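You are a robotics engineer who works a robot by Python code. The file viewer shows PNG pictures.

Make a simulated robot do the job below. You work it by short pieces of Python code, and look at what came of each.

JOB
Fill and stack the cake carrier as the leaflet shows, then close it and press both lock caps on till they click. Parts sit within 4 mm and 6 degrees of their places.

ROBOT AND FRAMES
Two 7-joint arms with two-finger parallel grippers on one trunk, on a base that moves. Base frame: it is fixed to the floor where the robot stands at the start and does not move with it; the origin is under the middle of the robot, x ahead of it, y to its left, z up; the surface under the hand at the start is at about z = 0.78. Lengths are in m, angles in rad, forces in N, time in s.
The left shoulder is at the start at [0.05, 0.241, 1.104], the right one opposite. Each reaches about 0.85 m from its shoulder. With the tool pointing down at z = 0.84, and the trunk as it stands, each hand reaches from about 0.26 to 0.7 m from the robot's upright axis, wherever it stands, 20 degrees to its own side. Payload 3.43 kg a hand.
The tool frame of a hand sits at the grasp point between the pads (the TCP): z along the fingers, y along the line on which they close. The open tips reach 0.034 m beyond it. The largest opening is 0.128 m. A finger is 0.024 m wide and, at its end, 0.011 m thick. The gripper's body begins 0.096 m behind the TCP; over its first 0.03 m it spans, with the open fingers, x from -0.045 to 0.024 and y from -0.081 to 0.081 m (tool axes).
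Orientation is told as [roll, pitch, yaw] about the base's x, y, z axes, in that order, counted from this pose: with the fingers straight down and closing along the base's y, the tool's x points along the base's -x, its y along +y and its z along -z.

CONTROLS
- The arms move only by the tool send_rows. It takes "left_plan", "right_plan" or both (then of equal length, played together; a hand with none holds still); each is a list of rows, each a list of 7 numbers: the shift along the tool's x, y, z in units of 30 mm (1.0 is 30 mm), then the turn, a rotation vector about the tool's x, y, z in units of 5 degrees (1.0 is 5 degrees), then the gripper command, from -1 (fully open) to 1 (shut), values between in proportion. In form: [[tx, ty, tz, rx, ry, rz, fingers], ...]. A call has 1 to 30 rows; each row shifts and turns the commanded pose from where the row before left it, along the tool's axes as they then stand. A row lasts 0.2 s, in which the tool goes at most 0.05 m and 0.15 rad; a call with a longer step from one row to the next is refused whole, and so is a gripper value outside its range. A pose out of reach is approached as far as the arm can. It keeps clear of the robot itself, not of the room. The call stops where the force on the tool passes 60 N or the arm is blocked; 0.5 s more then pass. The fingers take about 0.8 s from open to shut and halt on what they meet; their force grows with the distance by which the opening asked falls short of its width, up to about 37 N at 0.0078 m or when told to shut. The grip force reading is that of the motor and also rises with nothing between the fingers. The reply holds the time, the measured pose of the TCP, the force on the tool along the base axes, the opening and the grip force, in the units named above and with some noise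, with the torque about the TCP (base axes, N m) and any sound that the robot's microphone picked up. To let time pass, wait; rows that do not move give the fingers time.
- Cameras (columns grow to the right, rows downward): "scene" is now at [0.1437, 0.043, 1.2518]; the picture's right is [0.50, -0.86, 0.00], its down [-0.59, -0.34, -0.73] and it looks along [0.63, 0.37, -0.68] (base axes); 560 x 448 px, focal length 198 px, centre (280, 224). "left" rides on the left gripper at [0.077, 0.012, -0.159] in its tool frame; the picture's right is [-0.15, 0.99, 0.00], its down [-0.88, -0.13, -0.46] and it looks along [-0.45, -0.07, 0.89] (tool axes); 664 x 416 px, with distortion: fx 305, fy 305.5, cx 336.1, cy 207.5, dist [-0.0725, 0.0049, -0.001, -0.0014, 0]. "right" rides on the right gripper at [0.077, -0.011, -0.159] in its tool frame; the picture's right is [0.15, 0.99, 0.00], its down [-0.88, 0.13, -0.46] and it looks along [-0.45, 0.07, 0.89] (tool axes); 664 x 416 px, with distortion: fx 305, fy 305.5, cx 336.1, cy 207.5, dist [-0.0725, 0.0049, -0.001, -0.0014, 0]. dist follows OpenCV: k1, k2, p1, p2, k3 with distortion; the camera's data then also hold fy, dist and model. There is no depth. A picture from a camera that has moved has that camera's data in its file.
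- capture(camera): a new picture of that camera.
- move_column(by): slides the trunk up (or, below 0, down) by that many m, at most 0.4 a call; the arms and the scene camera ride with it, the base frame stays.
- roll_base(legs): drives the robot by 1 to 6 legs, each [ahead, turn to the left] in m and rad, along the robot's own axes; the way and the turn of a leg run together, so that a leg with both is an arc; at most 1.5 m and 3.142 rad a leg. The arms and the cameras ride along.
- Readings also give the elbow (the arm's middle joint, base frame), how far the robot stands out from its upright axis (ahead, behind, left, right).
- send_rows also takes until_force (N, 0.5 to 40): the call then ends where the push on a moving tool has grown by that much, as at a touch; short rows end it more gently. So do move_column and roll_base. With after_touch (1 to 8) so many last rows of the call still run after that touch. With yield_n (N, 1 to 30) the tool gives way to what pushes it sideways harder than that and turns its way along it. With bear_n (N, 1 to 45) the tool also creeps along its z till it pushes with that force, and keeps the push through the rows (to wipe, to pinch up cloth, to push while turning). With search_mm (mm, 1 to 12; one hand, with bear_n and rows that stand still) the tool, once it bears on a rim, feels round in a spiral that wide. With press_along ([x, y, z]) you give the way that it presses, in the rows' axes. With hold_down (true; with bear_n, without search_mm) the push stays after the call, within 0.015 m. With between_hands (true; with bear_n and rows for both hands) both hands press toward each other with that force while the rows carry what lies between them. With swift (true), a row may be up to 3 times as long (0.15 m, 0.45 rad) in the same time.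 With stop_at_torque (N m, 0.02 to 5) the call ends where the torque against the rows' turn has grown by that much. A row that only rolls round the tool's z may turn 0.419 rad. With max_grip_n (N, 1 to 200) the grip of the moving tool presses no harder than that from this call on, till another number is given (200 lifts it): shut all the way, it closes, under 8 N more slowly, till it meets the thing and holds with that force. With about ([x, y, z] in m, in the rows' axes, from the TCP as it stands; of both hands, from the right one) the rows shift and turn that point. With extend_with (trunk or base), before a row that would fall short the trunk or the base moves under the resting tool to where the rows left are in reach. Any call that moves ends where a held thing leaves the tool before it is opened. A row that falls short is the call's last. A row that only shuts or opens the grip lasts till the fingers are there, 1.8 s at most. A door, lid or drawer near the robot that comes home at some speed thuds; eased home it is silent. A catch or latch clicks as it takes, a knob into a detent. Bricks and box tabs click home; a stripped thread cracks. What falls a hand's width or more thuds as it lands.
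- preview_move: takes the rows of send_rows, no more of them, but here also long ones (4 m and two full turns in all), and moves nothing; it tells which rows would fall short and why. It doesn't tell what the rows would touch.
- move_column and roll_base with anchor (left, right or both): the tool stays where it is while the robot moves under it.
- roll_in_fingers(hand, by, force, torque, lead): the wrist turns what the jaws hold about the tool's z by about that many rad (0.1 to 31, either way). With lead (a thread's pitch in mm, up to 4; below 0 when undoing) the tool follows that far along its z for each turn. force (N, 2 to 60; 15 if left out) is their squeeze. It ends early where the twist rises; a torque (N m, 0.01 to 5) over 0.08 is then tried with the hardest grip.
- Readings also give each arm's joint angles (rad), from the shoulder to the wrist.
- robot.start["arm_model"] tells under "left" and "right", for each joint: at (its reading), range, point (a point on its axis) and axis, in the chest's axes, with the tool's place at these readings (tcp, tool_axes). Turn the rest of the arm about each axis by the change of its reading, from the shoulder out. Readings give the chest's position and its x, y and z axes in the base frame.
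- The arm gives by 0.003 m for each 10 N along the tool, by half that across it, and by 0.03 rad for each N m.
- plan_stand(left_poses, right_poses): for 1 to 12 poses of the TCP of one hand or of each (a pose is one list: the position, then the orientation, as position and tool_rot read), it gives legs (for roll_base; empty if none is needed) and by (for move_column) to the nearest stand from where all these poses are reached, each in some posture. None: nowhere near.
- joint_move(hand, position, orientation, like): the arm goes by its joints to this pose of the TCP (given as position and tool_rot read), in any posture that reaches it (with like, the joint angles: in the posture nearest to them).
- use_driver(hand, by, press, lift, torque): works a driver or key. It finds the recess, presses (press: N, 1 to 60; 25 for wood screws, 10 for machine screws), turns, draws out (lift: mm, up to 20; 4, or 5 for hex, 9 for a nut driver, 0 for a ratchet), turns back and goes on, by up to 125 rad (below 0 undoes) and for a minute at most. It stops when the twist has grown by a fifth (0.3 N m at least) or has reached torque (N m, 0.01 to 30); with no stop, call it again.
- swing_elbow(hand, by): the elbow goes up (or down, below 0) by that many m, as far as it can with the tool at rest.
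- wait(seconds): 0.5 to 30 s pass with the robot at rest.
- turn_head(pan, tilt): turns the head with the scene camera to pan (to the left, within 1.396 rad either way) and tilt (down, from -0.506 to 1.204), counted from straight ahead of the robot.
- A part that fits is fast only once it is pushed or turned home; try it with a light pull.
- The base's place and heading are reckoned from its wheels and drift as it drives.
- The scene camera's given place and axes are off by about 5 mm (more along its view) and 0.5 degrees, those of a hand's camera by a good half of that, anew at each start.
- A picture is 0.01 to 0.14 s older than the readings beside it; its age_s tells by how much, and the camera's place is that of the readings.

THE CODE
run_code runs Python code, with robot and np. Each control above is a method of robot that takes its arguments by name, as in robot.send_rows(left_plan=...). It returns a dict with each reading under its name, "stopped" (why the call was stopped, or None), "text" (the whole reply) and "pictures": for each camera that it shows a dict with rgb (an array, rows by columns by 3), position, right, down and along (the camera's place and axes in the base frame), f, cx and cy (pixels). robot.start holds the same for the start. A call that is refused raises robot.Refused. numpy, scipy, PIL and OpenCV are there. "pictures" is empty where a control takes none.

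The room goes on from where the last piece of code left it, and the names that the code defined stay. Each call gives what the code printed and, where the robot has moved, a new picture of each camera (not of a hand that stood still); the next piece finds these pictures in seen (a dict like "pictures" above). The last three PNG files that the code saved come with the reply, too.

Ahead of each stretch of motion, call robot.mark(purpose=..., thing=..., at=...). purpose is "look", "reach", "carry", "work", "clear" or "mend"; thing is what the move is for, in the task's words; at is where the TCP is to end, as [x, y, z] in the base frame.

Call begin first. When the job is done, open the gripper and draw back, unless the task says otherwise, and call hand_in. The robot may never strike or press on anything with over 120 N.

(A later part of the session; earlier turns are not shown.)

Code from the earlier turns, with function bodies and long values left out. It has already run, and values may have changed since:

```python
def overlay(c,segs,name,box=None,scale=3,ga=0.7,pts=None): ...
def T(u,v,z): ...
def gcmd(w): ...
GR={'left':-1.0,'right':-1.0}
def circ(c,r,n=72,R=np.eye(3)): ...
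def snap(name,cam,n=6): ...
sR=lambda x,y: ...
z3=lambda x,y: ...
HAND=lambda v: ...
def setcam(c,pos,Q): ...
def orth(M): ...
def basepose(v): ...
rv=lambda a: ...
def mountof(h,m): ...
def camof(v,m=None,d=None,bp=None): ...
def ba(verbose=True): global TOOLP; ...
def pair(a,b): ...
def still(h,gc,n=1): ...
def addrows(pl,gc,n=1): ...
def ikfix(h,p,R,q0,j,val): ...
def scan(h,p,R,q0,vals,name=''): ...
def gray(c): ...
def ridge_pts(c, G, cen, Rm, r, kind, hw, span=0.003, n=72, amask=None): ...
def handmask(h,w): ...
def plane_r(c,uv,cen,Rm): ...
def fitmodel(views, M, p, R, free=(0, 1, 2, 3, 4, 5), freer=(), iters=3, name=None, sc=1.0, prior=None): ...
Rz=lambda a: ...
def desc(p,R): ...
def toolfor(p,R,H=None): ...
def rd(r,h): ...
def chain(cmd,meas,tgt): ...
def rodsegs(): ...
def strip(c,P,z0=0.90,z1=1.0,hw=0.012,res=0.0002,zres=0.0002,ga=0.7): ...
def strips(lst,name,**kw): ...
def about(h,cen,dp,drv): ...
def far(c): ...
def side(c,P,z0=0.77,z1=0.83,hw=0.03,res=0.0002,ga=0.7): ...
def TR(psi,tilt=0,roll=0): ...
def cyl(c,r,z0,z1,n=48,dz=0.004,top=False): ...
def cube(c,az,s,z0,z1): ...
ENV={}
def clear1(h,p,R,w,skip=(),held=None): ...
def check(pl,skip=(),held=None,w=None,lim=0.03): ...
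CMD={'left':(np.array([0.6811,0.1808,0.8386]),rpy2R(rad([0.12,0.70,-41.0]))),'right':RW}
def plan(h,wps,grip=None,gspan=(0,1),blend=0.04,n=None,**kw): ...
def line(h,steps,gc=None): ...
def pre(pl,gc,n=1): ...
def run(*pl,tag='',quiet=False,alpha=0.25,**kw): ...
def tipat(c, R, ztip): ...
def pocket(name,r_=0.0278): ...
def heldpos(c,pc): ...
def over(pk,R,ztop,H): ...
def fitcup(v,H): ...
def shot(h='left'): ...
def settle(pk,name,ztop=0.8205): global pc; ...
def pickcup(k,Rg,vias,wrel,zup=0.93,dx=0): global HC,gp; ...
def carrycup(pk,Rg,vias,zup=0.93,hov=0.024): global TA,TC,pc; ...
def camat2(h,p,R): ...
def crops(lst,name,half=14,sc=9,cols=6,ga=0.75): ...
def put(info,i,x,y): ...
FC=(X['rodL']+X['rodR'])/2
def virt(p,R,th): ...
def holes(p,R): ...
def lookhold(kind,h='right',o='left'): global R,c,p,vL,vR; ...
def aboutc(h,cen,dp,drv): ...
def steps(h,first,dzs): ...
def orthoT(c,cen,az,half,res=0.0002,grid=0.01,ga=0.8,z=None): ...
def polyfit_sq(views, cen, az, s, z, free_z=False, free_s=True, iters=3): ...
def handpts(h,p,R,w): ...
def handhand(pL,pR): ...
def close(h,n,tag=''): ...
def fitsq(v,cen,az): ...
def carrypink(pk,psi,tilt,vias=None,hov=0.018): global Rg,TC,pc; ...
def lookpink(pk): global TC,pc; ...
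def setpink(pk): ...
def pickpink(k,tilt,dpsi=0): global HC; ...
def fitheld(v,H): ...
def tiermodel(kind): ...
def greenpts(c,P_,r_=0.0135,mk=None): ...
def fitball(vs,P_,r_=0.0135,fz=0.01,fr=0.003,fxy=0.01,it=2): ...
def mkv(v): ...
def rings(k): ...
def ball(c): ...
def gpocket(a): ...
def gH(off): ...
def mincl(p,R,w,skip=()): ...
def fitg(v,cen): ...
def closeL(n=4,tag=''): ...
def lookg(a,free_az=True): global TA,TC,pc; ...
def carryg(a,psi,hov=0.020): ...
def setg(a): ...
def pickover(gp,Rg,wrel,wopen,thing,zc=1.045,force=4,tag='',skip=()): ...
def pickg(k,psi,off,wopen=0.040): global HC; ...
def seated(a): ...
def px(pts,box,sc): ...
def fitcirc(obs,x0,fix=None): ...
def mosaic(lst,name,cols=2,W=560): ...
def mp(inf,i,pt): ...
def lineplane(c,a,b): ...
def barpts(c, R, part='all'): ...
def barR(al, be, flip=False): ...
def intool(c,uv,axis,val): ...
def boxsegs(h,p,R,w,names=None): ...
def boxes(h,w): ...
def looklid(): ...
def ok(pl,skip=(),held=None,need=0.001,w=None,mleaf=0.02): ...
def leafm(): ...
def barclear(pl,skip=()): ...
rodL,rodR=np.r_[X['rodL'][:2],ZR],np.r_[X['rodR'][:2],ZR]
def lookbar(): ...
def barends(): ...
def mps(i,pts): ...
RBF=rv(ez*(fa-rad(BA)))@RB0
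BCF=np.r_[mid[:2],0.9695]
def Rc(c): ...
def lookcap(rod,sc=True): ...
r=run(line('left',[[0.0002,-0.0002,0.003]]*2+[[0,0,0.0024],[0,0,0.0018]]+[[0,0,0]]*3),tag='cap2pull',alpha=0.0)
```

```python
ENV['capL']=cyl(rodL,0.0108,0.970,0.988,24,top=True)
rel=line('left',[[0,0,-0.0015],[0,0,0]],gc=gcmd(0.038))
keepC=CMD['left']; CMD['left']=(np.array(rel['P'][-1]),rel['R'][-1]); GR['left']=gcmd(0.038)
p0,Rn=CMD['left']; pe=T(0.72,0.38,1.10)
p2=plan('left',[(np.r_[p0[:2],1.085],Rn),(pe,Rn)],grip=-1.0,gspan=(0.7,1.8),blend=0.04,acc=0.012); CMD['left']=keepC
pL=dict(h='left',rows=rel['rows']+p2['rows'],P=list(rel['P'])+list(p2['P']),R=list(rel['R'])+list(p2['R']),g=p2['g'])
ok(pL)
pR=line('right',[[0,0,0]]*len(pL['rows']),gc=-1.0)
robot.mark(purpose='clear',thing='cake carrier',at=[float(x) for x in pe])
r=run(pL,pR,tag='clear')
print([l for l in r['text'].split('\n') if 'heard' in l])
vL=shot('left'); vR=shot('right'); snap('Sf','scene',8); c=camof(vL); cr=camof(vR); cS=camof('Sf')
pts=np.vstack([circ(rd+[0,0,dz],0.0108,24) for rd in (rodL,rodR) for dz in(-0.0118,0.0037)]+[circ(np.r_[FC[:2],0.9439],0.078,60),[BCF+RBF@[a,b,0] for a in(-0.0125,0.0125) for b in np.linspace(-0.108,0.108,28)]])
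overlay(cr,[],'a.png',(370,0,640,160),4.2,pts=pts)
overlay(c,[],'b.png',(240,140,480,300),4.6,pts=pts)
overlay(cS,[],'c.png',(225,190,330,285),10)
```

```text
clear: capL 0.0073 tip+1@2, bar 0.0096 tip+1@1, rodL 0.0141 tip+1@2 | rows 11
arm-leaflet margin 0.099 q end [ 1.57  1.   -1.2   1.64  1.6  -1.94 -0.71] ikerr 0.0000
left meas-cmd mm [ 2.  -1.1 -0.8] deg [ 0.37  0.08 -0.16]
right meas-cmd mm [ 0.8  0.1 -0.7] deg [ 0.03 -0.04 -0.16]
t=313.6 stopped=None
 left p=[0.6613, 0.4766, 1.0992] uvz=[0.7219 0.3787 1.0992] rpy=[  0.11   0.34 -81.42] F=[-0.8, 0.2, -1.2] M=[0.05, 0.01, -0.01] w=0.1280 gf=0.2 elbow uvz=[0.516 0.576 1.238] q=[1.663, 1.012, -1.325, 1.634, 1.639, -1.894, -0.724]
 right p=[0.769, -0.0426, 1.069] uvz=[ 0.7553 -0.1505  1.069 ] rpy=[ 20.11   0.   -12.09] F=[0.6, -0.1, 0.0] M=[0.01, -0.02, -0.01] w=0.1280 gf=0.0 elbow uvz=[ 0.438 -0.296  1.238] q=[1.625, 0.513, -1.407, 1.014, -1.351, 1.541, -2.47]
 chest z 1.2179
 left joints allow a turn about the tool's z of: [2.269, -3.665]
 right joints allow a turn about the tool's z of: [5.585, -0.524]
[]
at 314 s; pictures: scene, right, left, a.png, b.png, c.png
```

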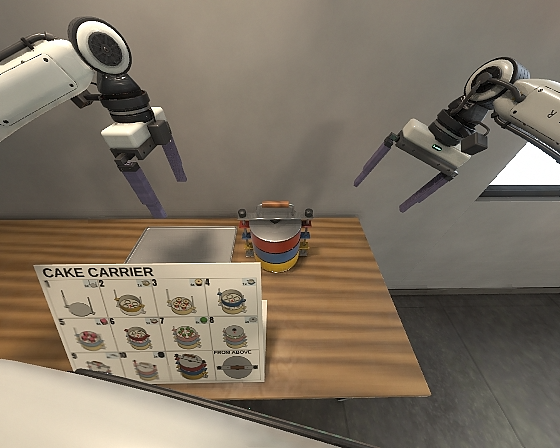

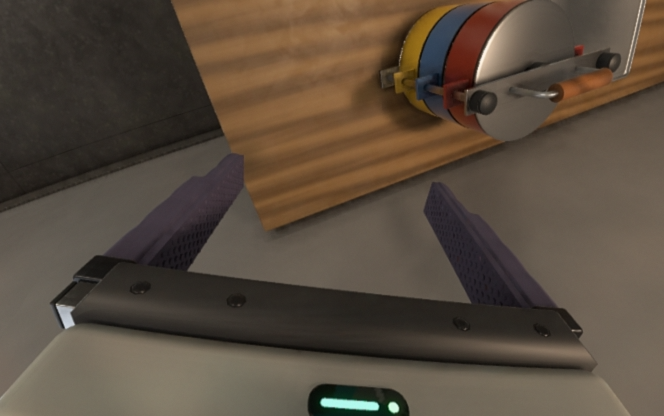

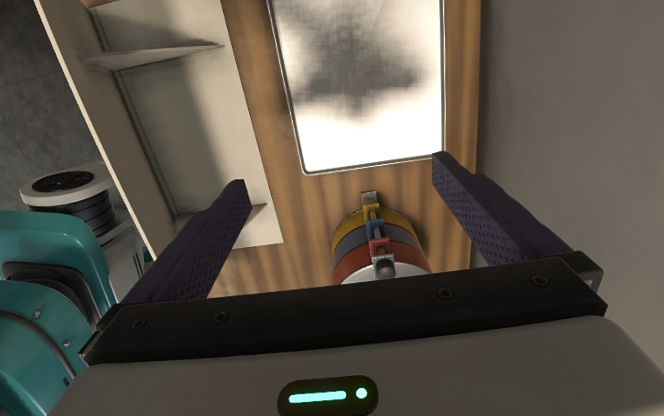

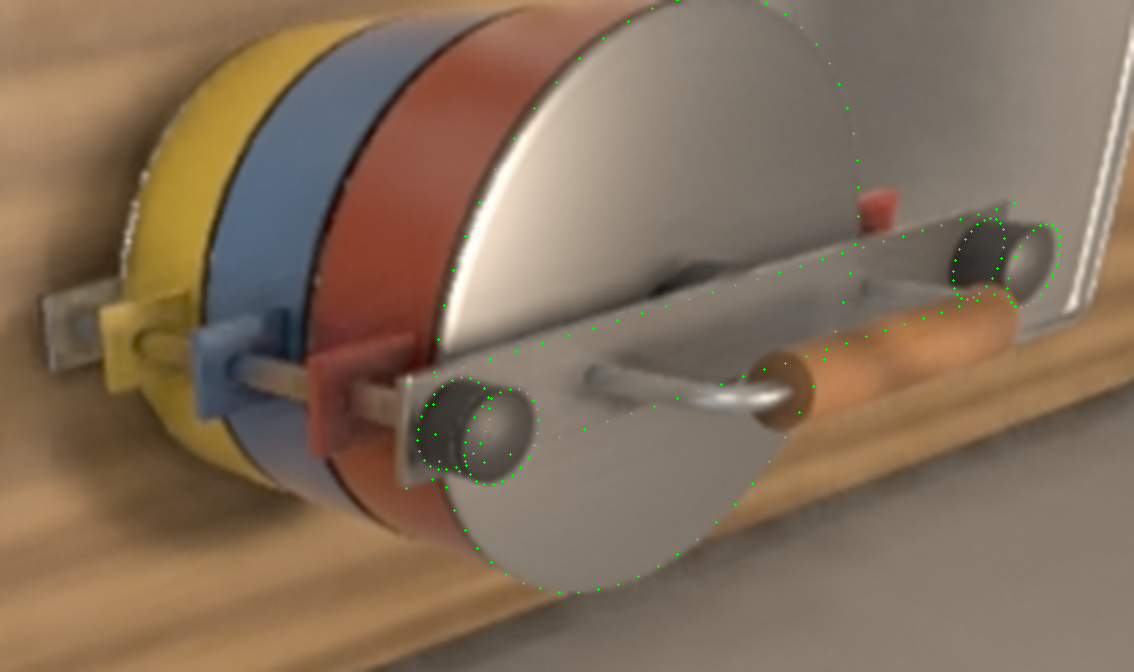

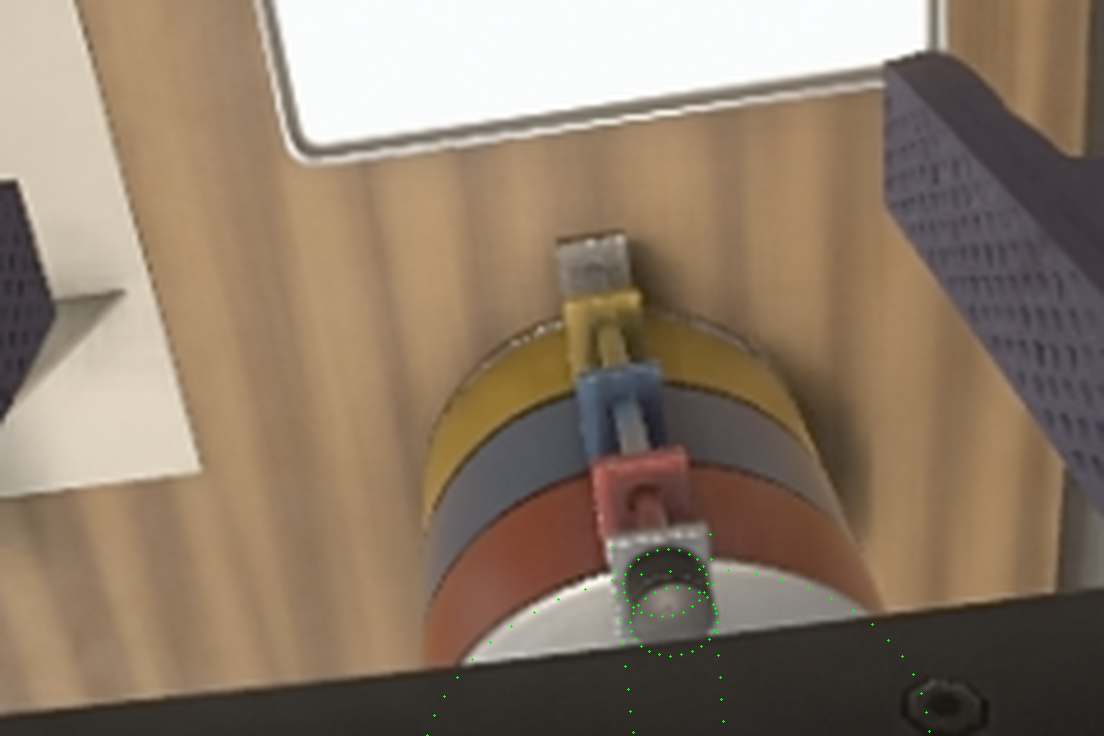

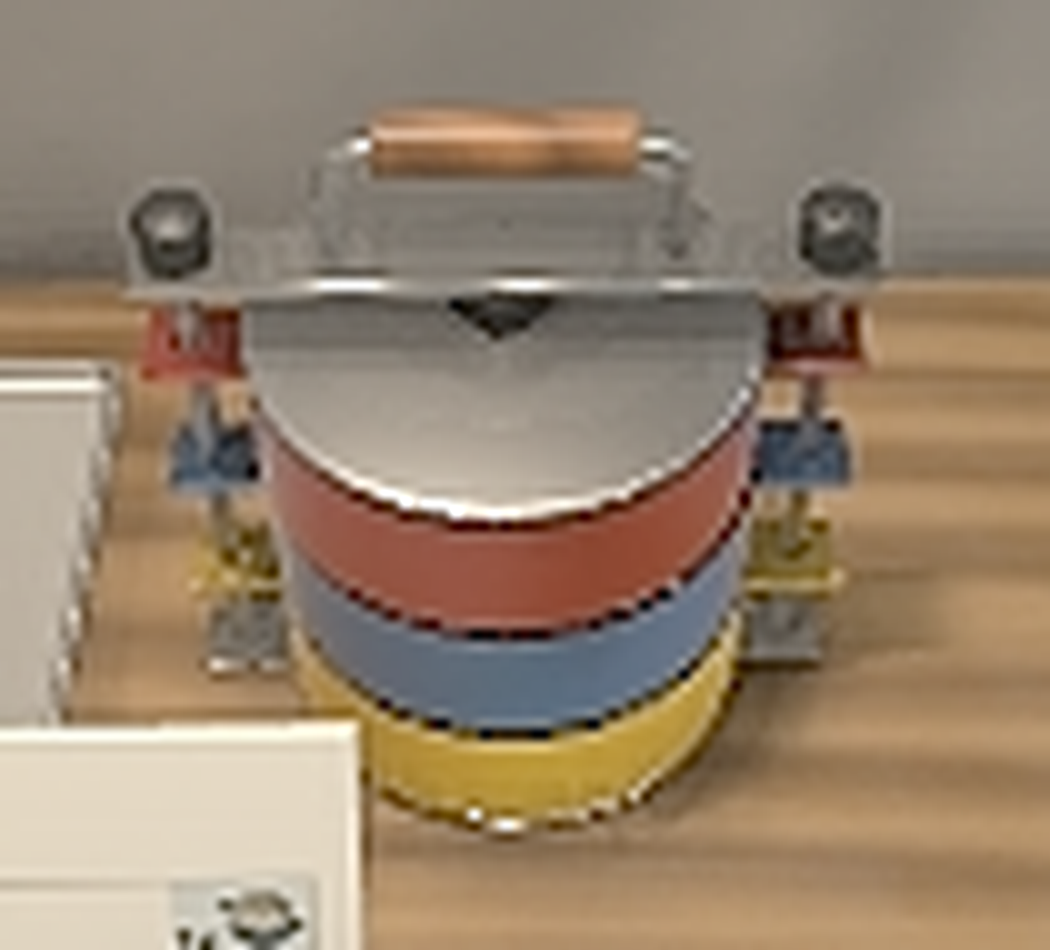

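Request:
hand_in()

```text
Handed in.
```

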